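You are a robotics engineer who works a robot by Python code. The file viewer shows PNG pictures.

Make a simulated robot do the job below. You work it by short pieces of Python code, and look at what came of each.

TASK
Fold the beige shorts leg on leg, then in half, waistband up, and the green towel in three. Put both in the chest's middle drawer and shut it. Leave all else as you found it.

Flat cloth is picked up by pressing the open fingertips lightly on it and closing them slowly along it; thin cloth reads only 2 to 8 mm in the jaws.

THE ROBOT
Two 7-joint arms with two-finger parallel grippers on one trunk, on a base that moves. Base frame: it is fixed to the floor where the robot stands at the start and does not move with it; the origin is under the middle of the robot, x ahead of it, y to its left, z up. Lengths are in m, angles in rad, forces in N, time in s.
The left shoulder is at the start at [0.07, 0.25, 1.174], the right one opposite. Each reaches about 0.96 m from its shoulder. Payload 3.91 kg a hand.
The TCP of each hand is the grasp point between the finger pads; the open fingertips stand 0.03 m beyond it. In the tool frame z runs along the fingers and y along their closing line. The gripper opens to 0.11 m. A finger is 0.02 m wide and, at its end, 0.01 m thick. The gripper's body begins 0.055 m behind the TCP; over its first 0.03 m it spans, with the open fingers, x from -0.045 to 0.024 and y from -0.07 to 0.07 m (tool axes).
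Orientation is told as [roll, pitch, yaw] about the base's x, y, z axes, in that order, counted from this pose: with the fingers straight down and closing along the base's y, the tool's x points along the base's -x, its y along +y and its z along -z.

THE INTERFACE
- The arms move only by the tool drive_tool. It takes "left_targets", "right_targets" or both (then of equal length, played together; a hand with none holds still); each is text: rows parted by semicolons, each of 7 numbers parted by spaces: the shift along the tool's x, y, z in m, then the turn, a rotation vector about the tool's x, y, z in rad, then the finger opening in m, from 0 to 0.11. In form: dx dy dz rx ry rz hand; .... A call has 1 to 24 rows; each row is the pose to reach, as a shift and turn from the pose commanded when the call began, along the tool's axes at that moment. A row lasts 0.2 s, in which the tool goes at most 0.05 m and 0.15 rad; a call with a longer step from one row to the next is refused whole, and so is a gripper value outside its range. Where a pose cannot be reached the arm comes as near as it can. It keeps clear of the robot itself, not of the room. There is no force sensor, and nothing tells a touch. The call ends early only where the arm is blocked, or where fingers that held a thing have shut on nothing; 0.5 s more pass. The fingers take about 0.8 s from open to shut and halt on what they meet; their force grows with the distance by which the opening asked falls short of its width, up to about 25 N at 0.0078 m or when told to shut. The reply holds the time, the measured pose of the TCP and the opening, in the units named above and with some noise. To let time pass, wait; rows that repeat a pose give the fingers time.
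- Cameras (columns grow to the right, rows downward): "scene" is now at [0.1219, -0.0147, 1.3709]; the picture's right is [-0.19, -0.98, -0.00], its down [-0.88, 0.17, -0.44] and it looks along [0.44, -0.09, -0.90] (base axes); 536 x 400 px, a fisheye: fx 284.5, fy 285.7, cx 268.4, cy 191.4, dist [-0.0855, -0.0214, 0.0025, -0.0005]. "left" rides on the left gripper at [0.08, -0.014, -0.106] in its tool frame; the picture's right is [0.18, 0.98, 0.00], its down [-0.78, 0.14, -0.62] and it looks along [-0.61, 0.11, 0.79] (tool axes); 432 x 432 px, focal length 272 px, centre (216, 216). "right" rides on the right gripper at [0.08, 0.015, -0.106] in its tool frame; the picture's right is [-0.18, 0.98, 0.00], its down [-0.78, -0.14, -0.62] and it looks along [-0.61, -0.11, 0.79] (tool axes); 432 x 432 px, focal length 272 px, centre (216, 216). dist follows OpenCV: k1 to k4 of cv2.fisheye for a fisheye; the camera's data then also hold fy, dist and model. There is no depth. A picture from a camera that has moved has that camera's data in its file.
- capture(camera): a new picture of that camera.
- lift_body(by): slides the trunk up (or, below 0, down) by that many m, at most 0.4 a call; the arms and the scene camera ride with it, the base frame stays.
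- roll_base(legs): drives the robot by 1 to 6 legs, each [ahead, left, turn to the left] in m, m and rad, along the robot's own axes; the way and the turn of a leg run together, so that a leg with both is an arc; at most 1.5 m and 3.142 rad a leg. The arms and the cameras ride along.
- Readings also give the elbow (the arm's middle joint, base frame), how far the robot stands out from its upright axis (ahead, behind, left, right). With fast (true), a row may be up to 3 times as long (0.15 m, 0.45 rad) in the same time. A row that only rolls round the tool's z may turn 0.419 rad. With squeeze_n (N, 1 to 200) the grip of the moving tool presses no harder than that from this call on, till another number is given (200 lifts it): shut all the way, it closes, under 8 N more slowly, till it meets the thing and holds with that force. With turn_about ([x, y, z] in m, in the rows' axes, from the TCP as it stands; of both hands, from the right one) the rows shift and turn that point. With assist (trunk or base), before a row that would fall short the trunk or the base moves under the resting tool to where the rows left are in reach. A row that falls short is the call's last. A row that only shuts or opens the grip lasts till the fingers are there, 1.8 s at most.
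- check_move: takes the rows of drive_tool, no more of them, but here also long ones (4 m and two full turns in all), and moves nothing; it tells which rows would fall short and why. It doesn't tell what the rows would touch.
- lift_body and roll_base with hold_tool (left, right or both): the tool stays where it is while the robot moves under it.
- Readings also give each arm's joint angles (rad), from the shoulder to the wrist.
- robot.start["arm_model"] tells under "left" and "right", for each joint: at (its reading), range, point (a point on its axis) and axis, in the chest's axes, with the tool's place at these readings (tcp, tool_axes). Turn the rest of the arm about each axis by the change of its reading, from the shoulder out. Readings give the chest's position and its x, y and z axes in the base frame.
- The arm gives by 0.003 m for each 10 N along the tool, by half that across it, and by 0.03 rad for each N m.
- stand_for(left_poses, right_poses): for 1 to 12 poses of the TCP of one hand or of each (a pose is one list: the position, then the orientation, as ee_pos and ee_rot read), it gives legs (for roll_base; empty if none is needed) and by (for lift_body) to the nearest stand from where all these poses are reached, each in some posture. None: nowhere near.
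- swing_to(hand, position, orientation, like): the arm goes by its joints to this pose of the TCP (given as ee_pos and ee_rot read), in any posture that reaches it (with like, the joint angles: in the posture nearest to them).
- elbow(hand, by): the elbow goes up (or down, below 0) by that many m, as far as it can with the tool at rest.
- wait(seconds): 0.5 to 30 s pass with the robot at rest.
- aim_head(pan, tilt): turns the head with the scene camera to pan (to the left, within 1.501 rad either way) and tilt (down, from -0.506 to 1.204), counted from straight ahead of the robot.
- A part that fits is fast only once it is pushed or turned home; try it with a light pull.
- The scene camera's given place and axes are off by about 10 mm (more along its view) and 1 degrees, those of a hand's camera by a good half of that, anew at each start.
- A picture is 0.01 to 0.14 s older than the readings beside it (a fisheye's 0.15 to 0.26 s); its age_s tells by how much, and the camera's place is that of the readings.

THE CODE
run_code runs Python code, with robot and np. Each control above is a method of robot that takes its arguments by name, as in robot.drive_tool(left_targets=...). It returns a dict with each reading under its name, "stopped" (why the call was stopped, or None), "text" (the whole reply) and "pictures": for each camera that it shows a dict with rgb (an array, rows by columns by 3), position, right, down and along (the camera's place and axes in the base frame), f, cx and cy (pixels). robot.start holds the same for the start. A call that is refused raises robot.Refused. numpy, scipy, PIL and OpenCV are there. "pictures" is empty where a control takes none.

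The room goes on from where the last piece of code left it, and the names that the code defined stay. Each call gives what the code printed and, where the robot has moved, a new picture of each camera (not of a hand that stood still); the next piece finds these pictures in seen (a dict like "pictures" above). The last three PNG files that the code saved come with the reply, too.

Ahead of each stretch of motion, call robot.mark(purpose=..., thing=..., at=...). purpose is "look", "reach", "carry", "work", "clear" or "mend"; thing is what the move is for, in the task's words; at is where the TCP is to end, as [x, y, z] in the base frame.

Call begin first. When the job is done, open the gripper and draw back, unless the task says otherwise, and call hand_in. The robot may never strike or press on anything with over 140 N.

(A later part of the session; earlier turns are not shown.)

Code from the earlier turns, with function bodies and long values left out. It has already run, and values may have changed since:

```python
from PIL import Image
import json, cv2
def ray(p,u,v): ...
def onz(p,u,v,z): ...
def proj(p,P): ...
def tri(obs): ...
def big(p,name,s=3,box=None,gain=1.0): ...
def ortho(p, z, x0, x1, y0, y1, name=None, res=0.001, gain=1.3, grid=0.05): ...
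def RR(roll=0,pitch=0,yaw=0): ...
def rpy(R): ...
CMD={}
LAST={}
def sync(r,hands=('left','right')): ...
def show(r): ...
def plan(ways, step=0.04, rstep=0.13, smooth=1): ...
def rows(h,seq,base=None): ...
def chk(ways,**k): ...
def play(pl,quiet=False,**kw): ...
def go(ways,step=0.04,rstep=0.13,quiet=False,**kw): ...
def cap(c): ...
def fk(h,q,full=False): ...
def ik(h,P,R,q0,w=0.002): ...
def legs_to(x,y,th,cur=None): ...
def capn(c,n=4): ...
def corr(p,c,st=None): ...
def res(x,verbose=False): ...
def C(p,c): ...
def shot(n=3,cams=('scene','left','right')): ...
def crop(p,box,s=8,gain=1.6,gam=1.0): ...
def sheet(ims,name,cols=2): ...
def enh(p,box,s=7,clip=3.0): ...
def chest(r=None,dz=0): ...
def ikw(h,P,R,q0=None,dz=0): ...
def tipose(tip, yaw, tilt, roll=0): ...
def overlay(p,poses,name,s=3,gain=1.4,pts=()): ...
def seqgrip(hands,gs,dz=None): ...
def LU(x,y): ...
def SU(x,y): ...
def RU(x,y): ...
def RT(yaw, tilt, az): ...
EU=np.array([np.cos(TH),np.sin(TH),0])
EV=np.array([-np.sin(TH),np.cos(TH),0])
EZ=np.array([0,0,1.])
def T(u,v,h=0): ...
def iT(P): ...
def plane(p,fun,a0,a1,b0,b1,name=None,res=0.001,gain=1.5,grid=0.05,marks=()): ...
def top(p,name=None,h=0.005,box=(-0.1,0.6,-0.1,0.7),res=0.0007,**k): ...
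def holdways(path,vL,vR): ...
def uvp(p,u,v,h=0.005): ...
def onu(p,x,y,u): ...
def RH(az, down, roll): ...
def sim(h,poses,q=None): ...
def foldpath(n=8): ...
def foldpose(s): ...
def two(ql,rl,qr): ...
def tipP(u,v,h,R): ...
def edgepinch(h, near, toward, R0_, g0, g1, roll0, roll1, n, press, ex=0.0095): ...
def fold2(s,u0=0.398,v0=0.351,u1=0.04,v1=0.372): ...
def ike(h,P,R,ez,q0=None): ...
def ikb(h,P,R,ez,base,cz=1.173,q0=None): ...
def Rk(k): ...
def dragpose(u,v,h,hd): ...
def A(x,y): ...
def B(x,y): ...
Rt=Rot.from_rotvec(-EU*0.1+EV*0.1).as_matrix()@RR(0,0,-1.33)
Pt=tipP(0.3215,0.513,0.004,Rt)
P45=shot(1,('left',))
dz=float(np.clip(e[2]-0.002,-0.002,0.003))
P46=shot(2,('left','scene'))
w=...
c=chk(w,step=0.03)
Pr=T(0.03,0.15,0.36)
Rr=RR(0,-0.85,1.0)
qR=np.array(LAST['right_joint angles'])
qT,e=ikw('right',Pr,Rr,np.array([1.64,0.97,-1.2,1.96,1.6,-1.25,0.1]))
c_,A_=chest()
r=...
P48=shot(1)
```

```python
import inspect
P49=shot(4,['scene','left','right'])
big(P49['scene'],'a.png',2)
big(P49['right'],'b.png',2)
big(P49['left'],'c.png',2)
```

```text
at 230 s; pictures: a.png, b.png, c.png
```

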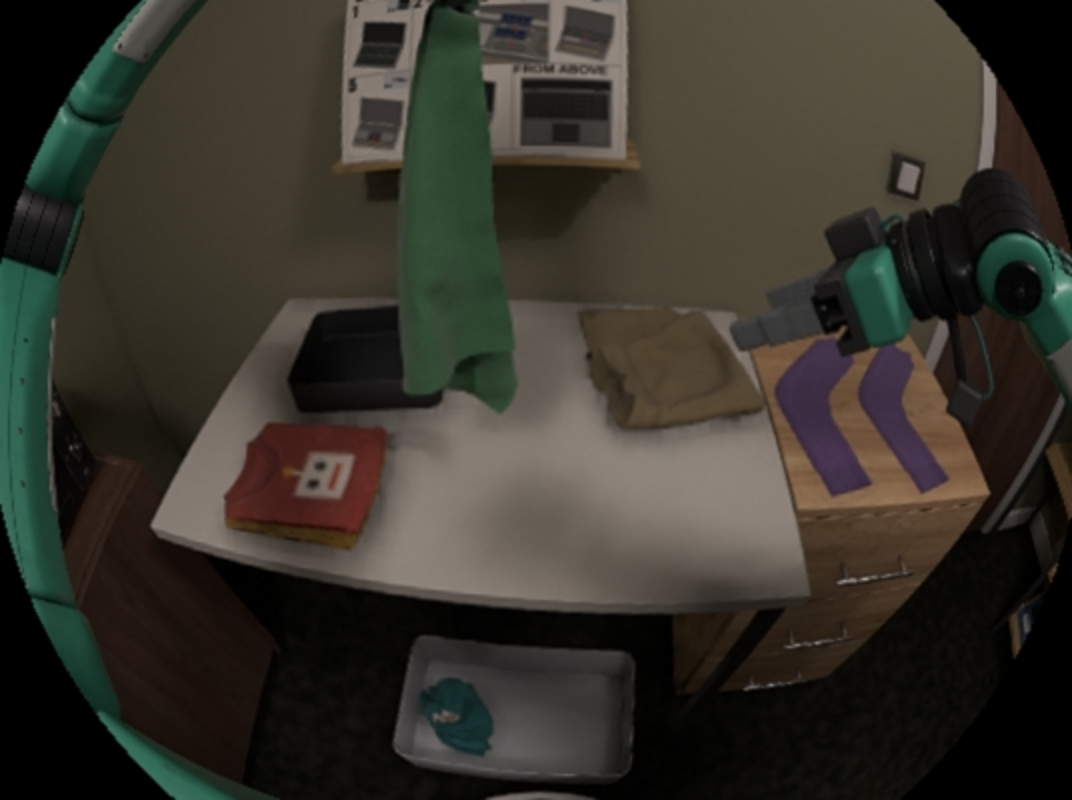

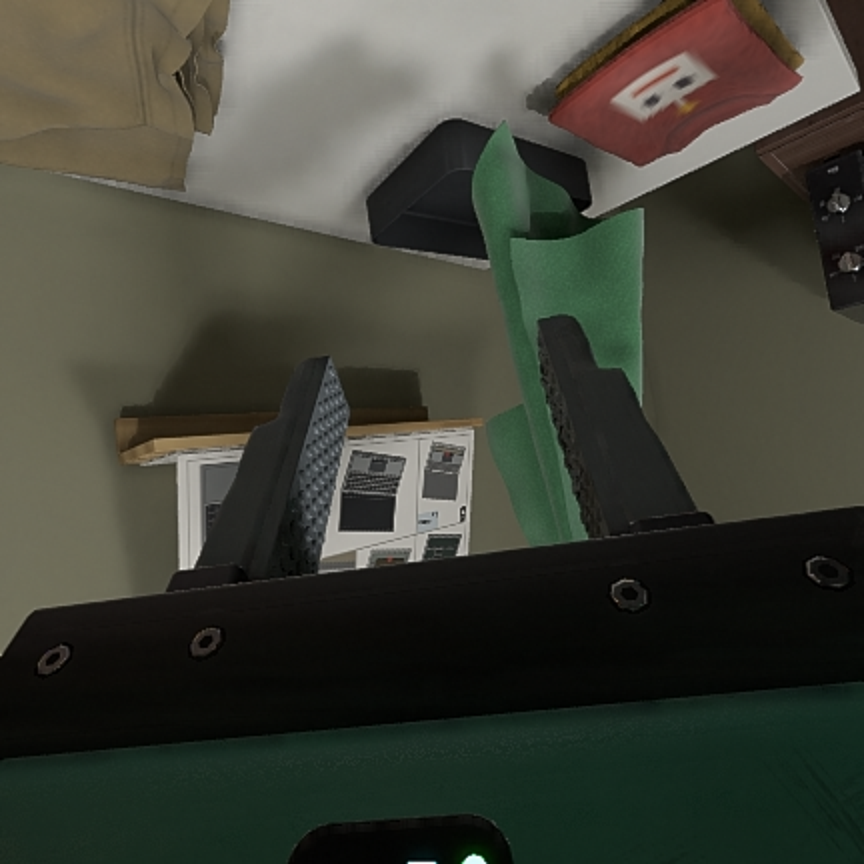

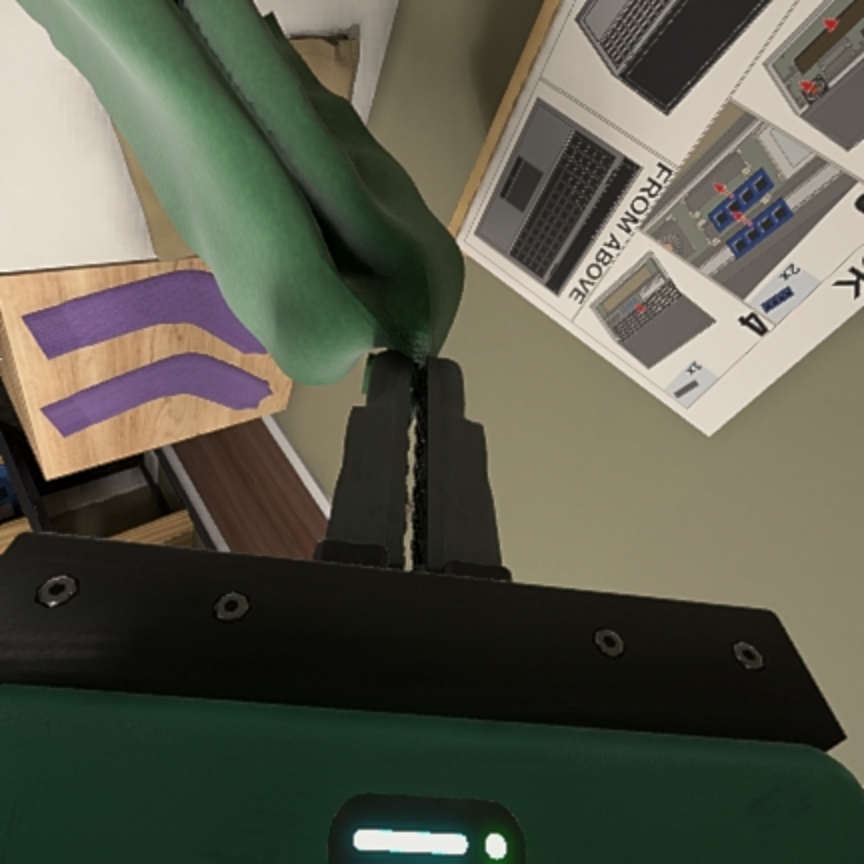

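```python
ps,pr=P49['scene'],P49['right']
sheet([crop(ps,(185,130,275,220),9,2.2),crop(pr,(225,45,335,155),7.4,1.4)],'a.png')
for nm,a,b in [('adj',(253,177),(256,119)),('low',(250.5,206),(252,61)),('leftfold',(204,197),(322,104))]:
    X,e=tri([(ps,*a),(pr,*b)]); print(nm,np.round(iT(X),3),e, 'dist from L',np.linalg.norm(X-(CMD['left'][0]+CMD['left'][1][:,2]*0.025)))
print(iT(CMD['left'][0]+CMD['left'][1][:,2]*0.025))
sheet([crop(pr,(225,150,345,280),7,1.6),crop(ps,(185,0,275,130),7,2.2)],'b.png')
```

```text
adj [0.15  0.367 0.217] [array([ 0.1, -1.3]), array([ 0.7, -1.8])] dist from L 0.3514071766272459
low [0.149 0.377 0.134] [array([0. , 0.5]), array([-0.3,  0.9])] dist from L 0.4337757682035627
leftfold [0.095 0.457 0.202] [array([0. , 0.2]), array([-0.1,  0.2])] dist from L 0.37622247939712433
[0.1665 0.3956 0.5667]
at 230 s; pictures: a.png, b.png
```

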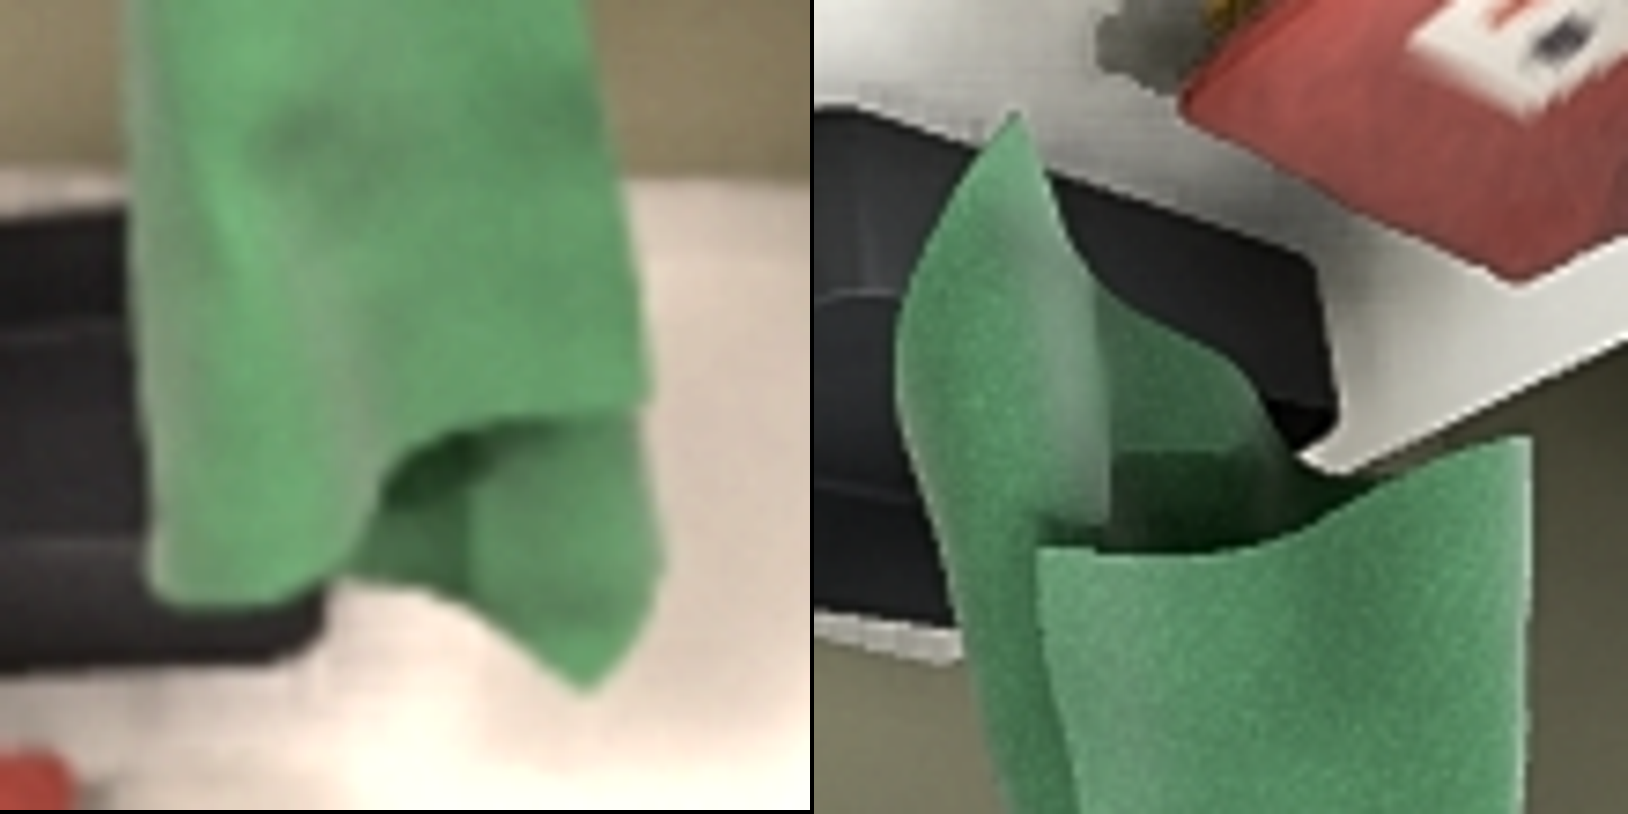

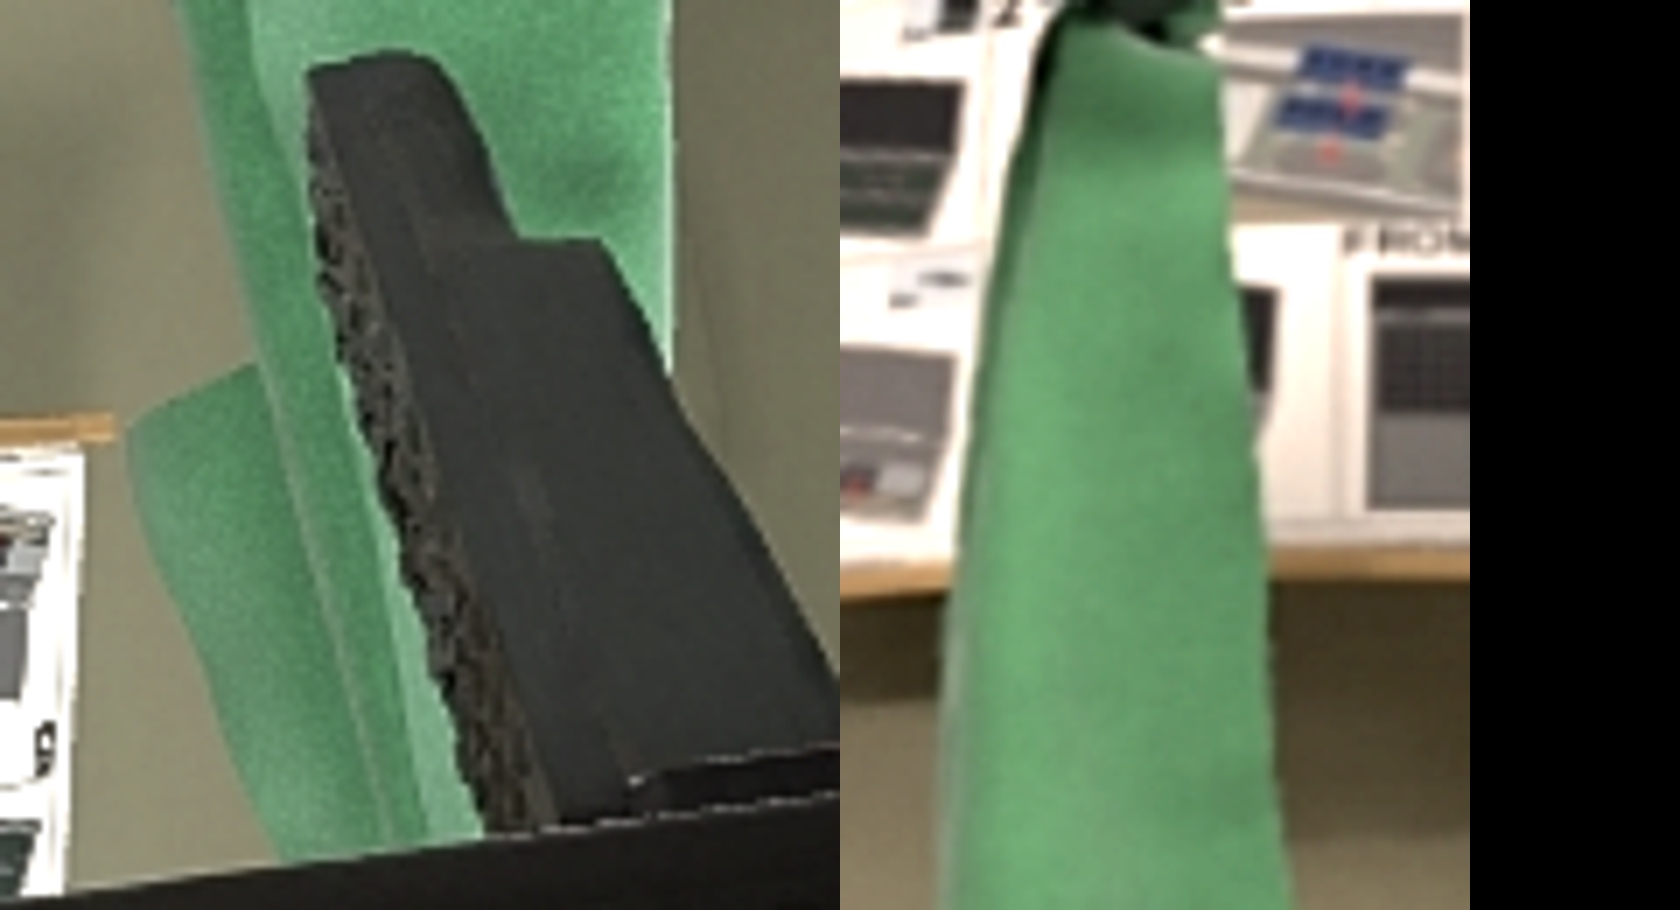

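```python
G=CMD['left'][0]+CMD['left'][1][:,2]*0.025
d=ray(pr,243,210); o=np.array(pr['position'])
for t in np.arange(0.30,0.50,0.02):
    X=o+t*d; print(round(t,2),np.round(iT(X),3),round(np.linalg.norm(X-G),3),np.round(proj(ps,X),0))
print(robot.start['arm_model']['left'].keys() if hasattr(robot.start['arm_model']['left'],'keys') else robot.start['arm_model']['left'])
try:
    print([j['range'] for j in robot.start['arm_model']['left']['joints']]); print([j['range'] for j in robot.start['arm_model']['right']['joints']])
except Exception as e: print(e)
poses=[(T(0.15-0.06*s,0.40+0.02*s,0.585-0.07*s),RT(-1.33-1.6*s,0.75-0.1*s,-0.15-0.6*s)) for s in np.linspace(0,1,5)]
sim('left',poses)
poses=[(T(0.03+0.04*s,0.15+0.15*s,0.36-0.11*s),RH(1.0+0.45*s,0.72-0.4*s,0)) for s in np.linspace(0,1,5)]
sim('right',poses)
```

```text
0.3 [0.133 0.288 0.346] 0.248 [296. 122.]
0.32 [0.146 0.304 0.344] 0.242 [287. 119.]
0.34 [0.159 0.319 0.343] 0.237 [278. 116.]
0.36 [0.172 0.334 0.341] 0.234 [270. 114.]
0.38 [0.184 0.349 0.34 ] 0.232 [263. 112.]
0.4 [0.197 0.365 0.338] 0.233 [255. 110.]
0.42 [0.21  0.38  0.337] 0.234 [248. 108.]
0.44 [0.223 0.395 0.335] 0.238 [242. 106.]
0.46 [0.236 0.411 0.334] 0.243 [235. 104.]
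0.48 [0.249 0.426 0.333] 0.25 [230. 103.]
dict_keys(['at', 'range', 'point', 'axis', 'slides', 'tcp', 'tool_axes'])
'joints'
left [ 2.07  0.51 -1.15  1.55  1.44 -1.72 -0.39] 0.0 elbow [-0.07  0.71  0.5 ] wrist [0.02 0.43 0.72]
left [ 2.02  0.57 -1.11  1.61  1.52 -1.69 -0.74] 0.0 elbow [-0.07  0.73  0.48] wrist [0.02 0.46 0.71]
left [ 1.97  0.61 -1.07  1.67  1.6  -1.66 -1.1 ] 0.0 elbow [-0.07  0.75  0.46] wrist [0.02 0.47 0.7 ]
left [ 1.91  0.65 -1.02  1.71  1.67 -1.66 -1.46] 0.0 elbow [-0.07  0.76  0.44] wrist [0.01 0.49 0.68]
left [ 1.85  0.68 -0.97  1.75  1.75 -1.66 -1.83] 0.0 elbow [-0.07  0.77  0.42] wrist [0.01 0.51 0.67]
right [ 1.63  0.99 -1.12  2.26  1.58 -1.15  0.45] 0.0 elbow [-0.16 -0.29  0.35] wrist [-0.06  0.04  0.49]
right [ 1.53  0.95 -1.14  2.26  1.49 -0.99  0.38] 0.0 elbow [-0.14 -0.28  0.32] wrist [-0.04  0.06  0.44]
right [ 1.43  0.88 -1.17  2.23  1.42 -0.83  0.28] 0.0 elbow [-0.13 -0.26  0.29] wrist [-0.02  0.08  0.4 ]
right [ 1.33  0.81 -1.2   2.17  1.42 -0.68  0.13] 0.0 elbow [-0.11 -0.24  0.26] wrist [0.   0.1  0.36]
right [ 1.23  0.72 -1.2   2.08  1.52 -0.56 -0.11] 0.0 elbow [-0.09 -0.21  0.23] wrist [0.03 0.12 0.31]
at 230 s; pictures: none, as the robot has not moved
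```

```python
print(robot.start['arm_model']['left']['range'],robot.start['arm_model']['right']['range'])
ss=np.linspace(0,1,5)[1:]
WL=[(T(0.15-0.06*s,0.40+0.02*s,0.585-0.07*s),RT(-1.33-1.6*s,0.75-0.1*s,-0.15-0.6*s),0) for s in ss]
WR=[(T(0.03+0.035*s,0.15+0.03*s,0.36-0.045*s),RH(1.0+0.42*s,0.72-0.25*s,0),0.055) for s in ss]
c=chk({'left':WL,'right':WR},rstep=0.11)
if 'short' not in c['text'] or 'No row' in c['text']:
    robot.mark(purpose='reach',thing='green towel',at=[float(x) for x in WR[-1][0]])
    go({'left':WL,'right':WR},rstep=0.11)
```

```text
[[-1.15192, 2.96706], [-0.40143, 2.56563], [-2.56563, 2.56563], [0.03491, 2.51327], [-2.86234, 2.86234], [-2.00713, 2.00713], [-3.00197, 3.00197]] [[-1.15192, 2.96706], [-0.40143, 2.56563], [-2.56563, 2.56563], [0.03491, 2.51327], [-2.86234, 2.86234], [-2.00713, 2.00713], [-3.00197, 3.00197]]
14 rows: every row is in reach
t 234.1 stopped None base [-0.2256, 0.4236, 0.093] chest z 1.1716
  left [0.3032, 0.614, 1.363] [0.553, 0.35, -2.828] gap 0.0026 err mm [0.1 0.6 0. ] q [1.871, 0.691, -0.99, 1.754, 1.765, -1.651, -1.831]
  right [0.3049, 0.3715, 1.1631] [0.009, -1.096, 1.414] gap 0.0551 err mm [ 0.3 -0.6  0.1] q [1.328, 0.967, -1.042, 2.112, 1.866, -0.848, -0.258]
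at 234 s; pictures: scene, right, left
```

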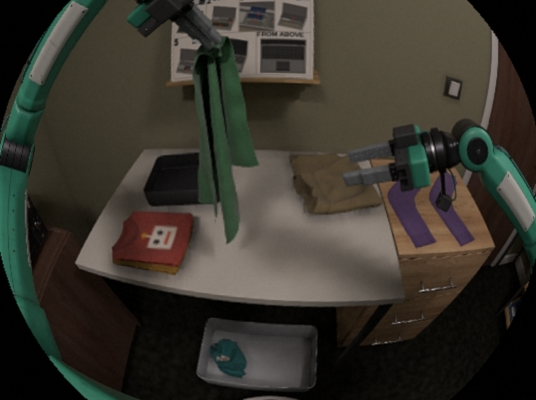

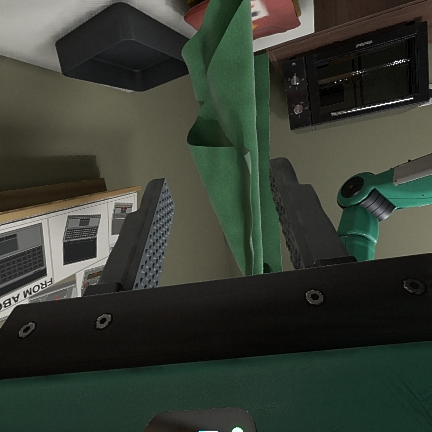

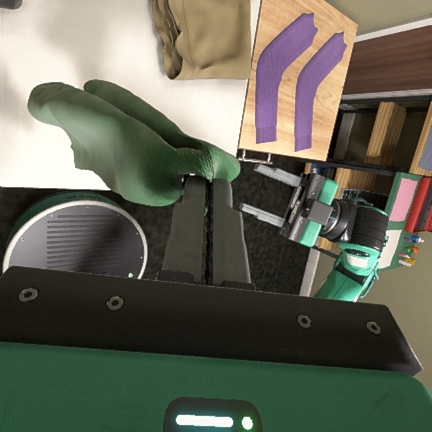

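```python
P50=shot(4)
ps,pr,pl_=P50['scene'],P50['right'],P50['left']
big(ps,'a.png',6,(165,20,295,255),2.0)
big(pr,'b.png',4,(150,0,320,290),1.6)
big(pl_,'c.png',4,(0,40,280,240),1.3)
```

```text
at 236 s; pictures: a.png, b.png, c.png
```

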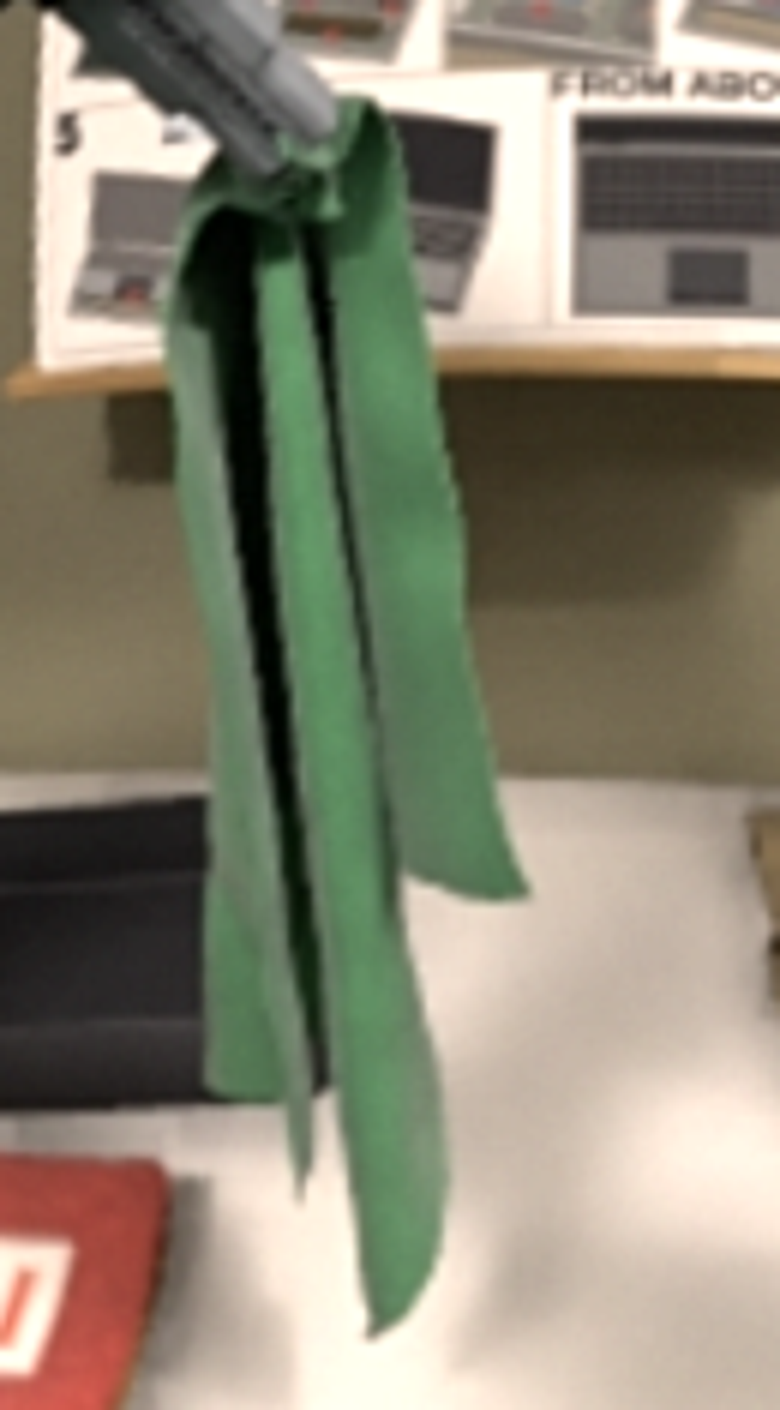

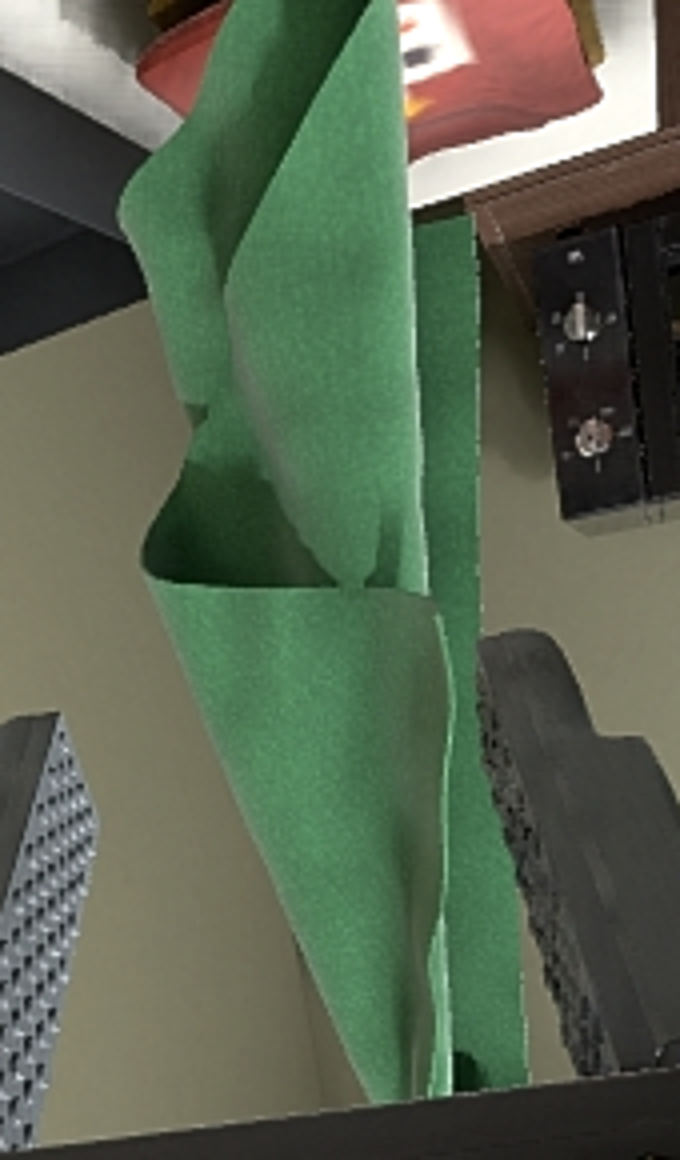

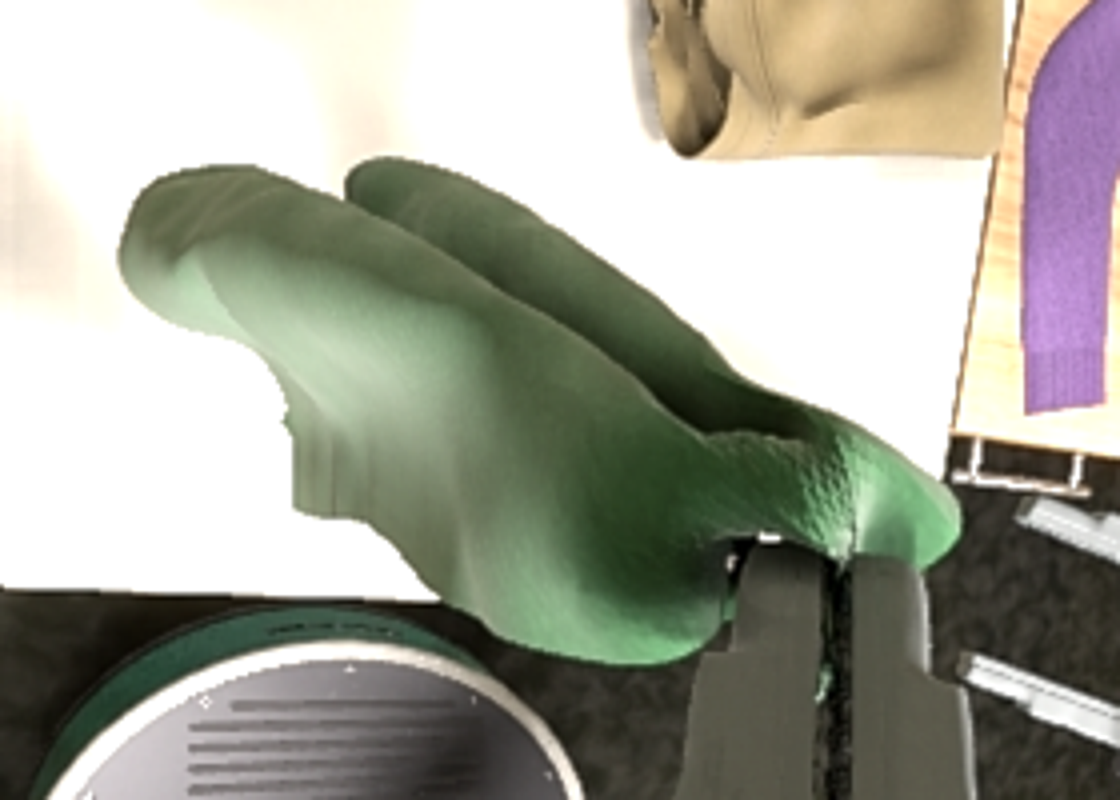

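```python
G=CMD['left'][0]+CMD['left'][1][:,2]*0.025; print(np.round(iT(G),3))
for nm,a,b in [('tip=corner',(253.3,169),(258,149)),('tip=fold',(253.3,169),(186,143)),('left=corner',(232.5,165.5),(258,149)),('left=fold',(232.5,165.5),(186,143)),('longadj',(215,220),(268.5,54)),('leftfold',(200,200),(180,52))]:
    X,e=tri([(ps,*a),(pr,*b)]); print(nm,np.round(iT(X),3),e, 'dist from L',round(np.linalg.norm(X-G),3))
print(np.round(iT(np.array(ps['position'])),3),np.round(iT(np.array(pr['position'])),3))
# epipolar picture: rays of right-camera points drawn in the scene picture
s=6; box=(165,20,295,255)
im=np.array(crop(ps,box,s,2.0)).copy()
for (x,y),col in [((258,149),(255,0,0)),((186,143),(0,0,255)),((222,147),(255,255,0)),((263,180),(255,0,255)),((260,240),(0,255,255))]:
    d=ray(pr,x,y); o=np.array(pr['position'])
    pts=np.array([proj(ps,o+t*d) for t in np.arange(0.2,0.42,0.02)])
    pts=((pts+0.5-box[:2])*s).astype(np.int32); cv2.polylines(im,[pts],False,col,1)
    for q in pts: cv2.circle(im,tuple(q.tolist()),2,col,-1)
Image.fromarray(im).save('a.png')
```

```text
[0.1   0.409 0.495]
tip=corner [0.078 0.356 0.282] [array([-0.1,  0.8]), array([-0.6,  1.1])] dist from L 0.221
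tip=fold [0.152 0.363 0.247] [array([ 1.7, -7.1]), array([  5.5, -11. ])] dist from L 0.257
left=corner [0.086 0.392 0.281] [array([-0.2,  1.2]), array([-0.8,  1.6])] dist from L 0.215
left=fold [0.173 0.408 0.241] [array([ 1.8, -7.4]), array([  5.3, -10.5])] dist from L 0.264
longadj [0.064 0.432 0.171] [array([0.1, 1. ]), array([-0.8,  1.5])] dist from L 0.327
leftfold [0.21  0.516 0.093] [array([ 0. , -1.7]), array([ 1. , -2.6])] dist from L 0.43
[-0.296  0.297  0.553] [0.02  0.062 0.291]
at 236 s; pictures: a.png
```

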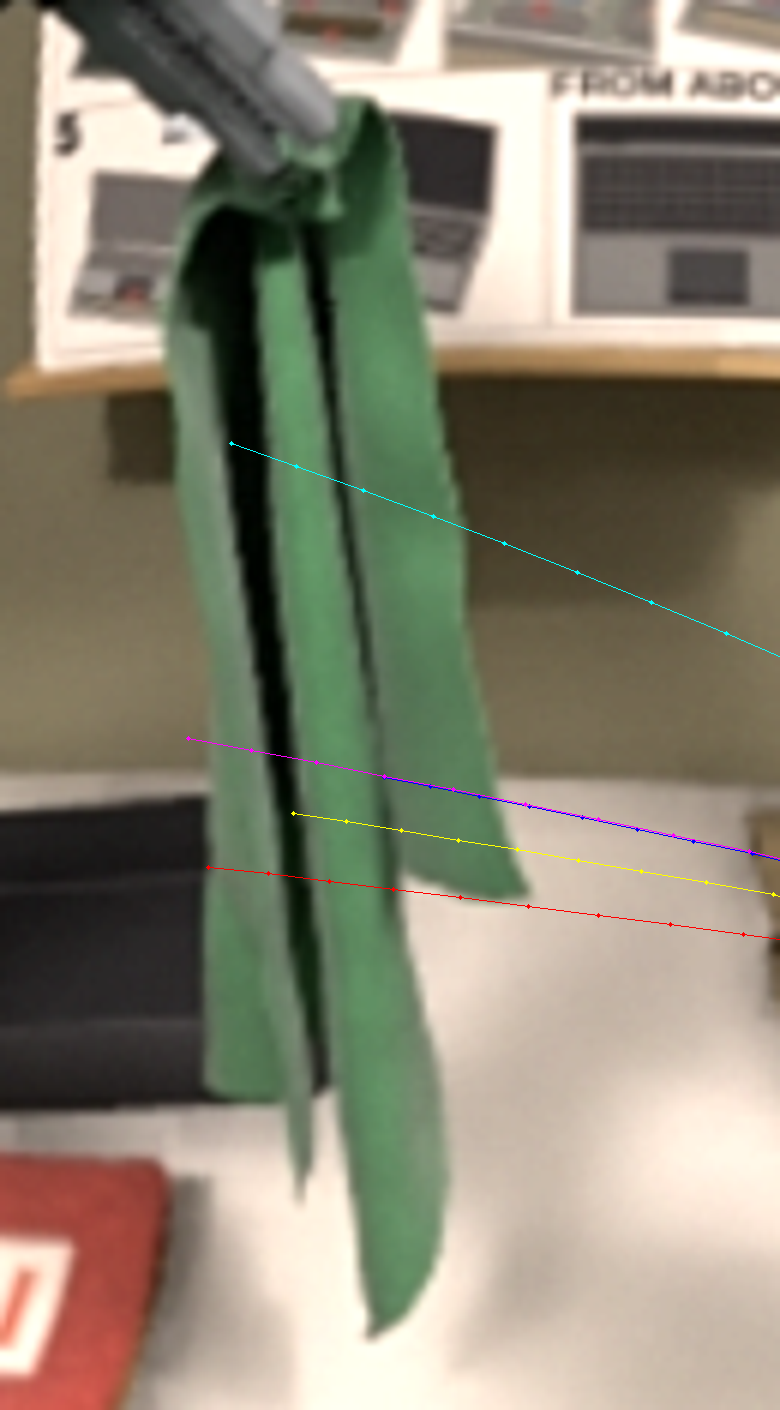

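```python
Rg=RH(1.45,0.33,0)
tipT=T(0.086,0.385,0.294); Pg=tipT-Rg[:,2]*0.03
Ppre=Pg-Rg[:,2]*0.055
print(np.round(iT(Pg),3),np.round(iT(Ppre),3))
robot.mark(purpose='reach',thing='green towel',at=[float(x) for x in Pg])
go({'right':[(Ppre,Rg,0.042)]},step=0.035)
P51=shot(4,['scene','right'])
big(P51['scene'],'a.png',7,(195,90,345,215),2.0)
big(P51['right'],'b.png',4,(100,0,340,260),1.6)
```

```text
[0.08  0.357 0.304] [0.068 0.307 0.322]
t 237.1 stopped None base [-0.2256, 0.4236, 0.093] chest z 1.1716
  left [0.3032, 0.6148, 1.3631] [0.555, 0.353, -2.827] gap 0.0026 err mm [0.1 1.4 0.1] q [1.871, 0.693, -0.99, 1.754, 1.765, -1.651, -1.831]
  right [0.2924, 0.4989, 1.1691] [-0.002, -1.241, 1.454] gap 0.042 err mm [-0.9  0.5 -0.4] q [1.37, 0.686, -1.161, 2.079, 1.559, -0.649, 0.007]
at 238 s; pictures: scene, right, a.png, b.png
```

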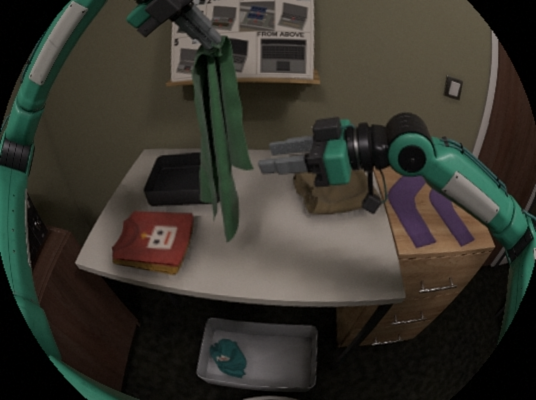

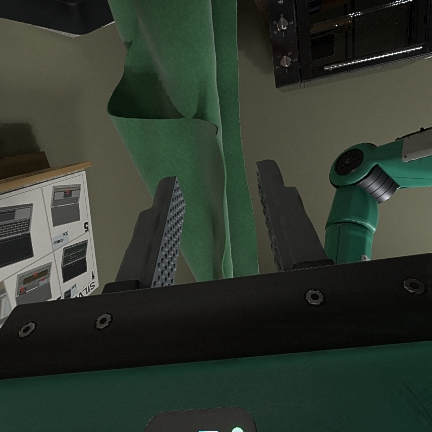

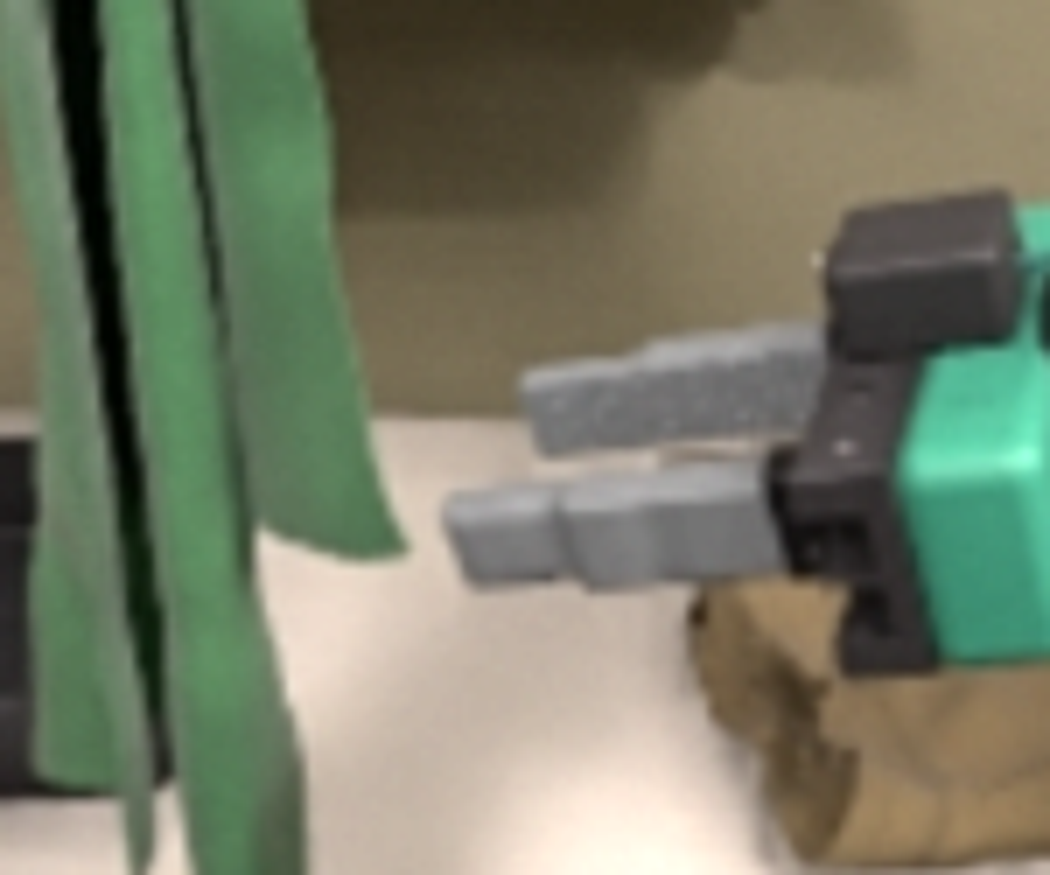

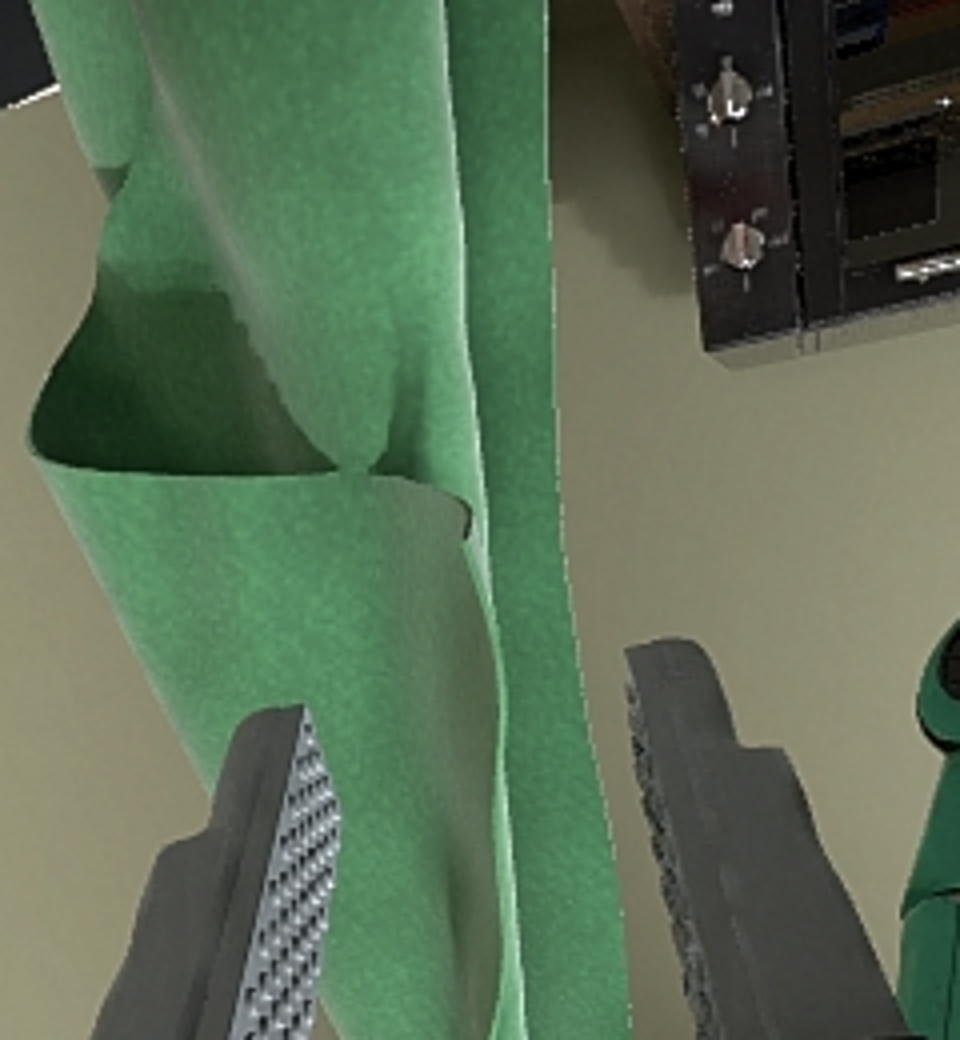

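```python
ps,pr=P51['scene'],P51['right']
X,e=tri([(ps,195+408/7-0.5,90+550/7-0.5),(pr,100+466/4-0.5,540/4-0.5)]); print(np.round(iT(X),3),e)
X2,e=tri([(P50['right'],186,143),(pr,108,110)]); print('fold',np.round(iT(X2),3),e)
# fingertip check in scene
for sg in (-1,1):
    for x in (-0.01,0.01):
        q=CMD['right'][0]+CMD['right'][1]@[x,sg*0.021,0.03]; print(sg,x,np.round(iT(q),3),np.round((proj(ps,q)+0.5-[195,90])*7),np.round((proj(pr,q)+0.5-[100,0])*4))
# middle fold ridge
for (a,b) in [((195+170/7,90+600/7),None)]:
    d=ray(ps,*a); o=np.array(ps['position'])
    for t in np.arange(0.44,0.54,0.01): print(np.round(iT(o+t*d),3),np.round((proj(pr,o+t*d)+0.5-[100,0])*4))
```

```text
[0.078 0.357 0.285] [array([-0. ,  0.1]), array([-0.2,  0.3])]
fold [0.179 0.399 0.253] [array([-0.1, -0.7]), array([0.3, 1.2])]
-1 -0.01 [0.095 0.333 0.321] [516. 383.] [354. 828.]
-1 0.01 [0.094 0.326 0.302] [543. 457.] [316. 711.]
1 -0.01 [0.054 0.342 0.321] [454. 479.] [640. 782.]
1 0.01 [0.053 0.336 0.302] [485. 557.] [625. 656.]
[0.043 0.404 0.294] [727. 532.]
[0.051 0.407 0.288] [682. 506.]
[0.059 0.409 0.282] [638. 480.]
[0.067 0.412 0.276] [595. 455.]
[0.074 0.414 0.27 ] [554. 430.]
[0.082 0.416 0.264] [513. 406.]
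[0.09  0.419 0.258] [474. 383.]
[0.097 0.421 0.253] [436. 361.]
[0.105 0.424 0.247] [398. 339.]
[0.113 0.426 0.241] [362. 317.]
[0.121 0.429 0.235] [326. 296.]
at 238 s; pictures: none, as the robot has not moved
```

```python
tipT=T(0.083,0.387,0.297); Pg=tipT-Rg[:,2]*0.03
robot.mark(purpose='reach',thing='green towel',at=[float(x) for x in Pg])
P0=CMD['right'][0]
play({'right':[(P0+(Pg-P0)*0.5,Rg,0.042),(P0+(Pg-P0)*0.85,Rg,0.038),(Pg,Rg,0.032),(Pg,Rg,0.0)]})
P52=shot(4,['scene','right'])
big(P52['scene'],'a.png',7,(195,90,345,215),2.0)
big(P52['right'],'b.png',4,(100,40,340,290),1.6)
```

```text
t 239.6 stopped None base [-0.2256, 0.4236, 0.093] chest z 1.1717
  left [0.3036, 0.6155, 1.3631] [0.555, 0.351, -2.827] gap 0.0026 err mm [0.5 2.1 0.1] q [1.873, 0.693, -0.99, 1.754, 1.765, -1.651, -1.831]
  right [0.2964, 0.5515, 1.1546] [0.004, -1.241, 1.449] gap 0.002 err mm [ 0.  -0.2 -0.1] q [1.368, 0.555, -1.206, 2.011, 1.422, -0.637, 0.096]
at 241 s; pictures: scene, right, a.png, b.png
```

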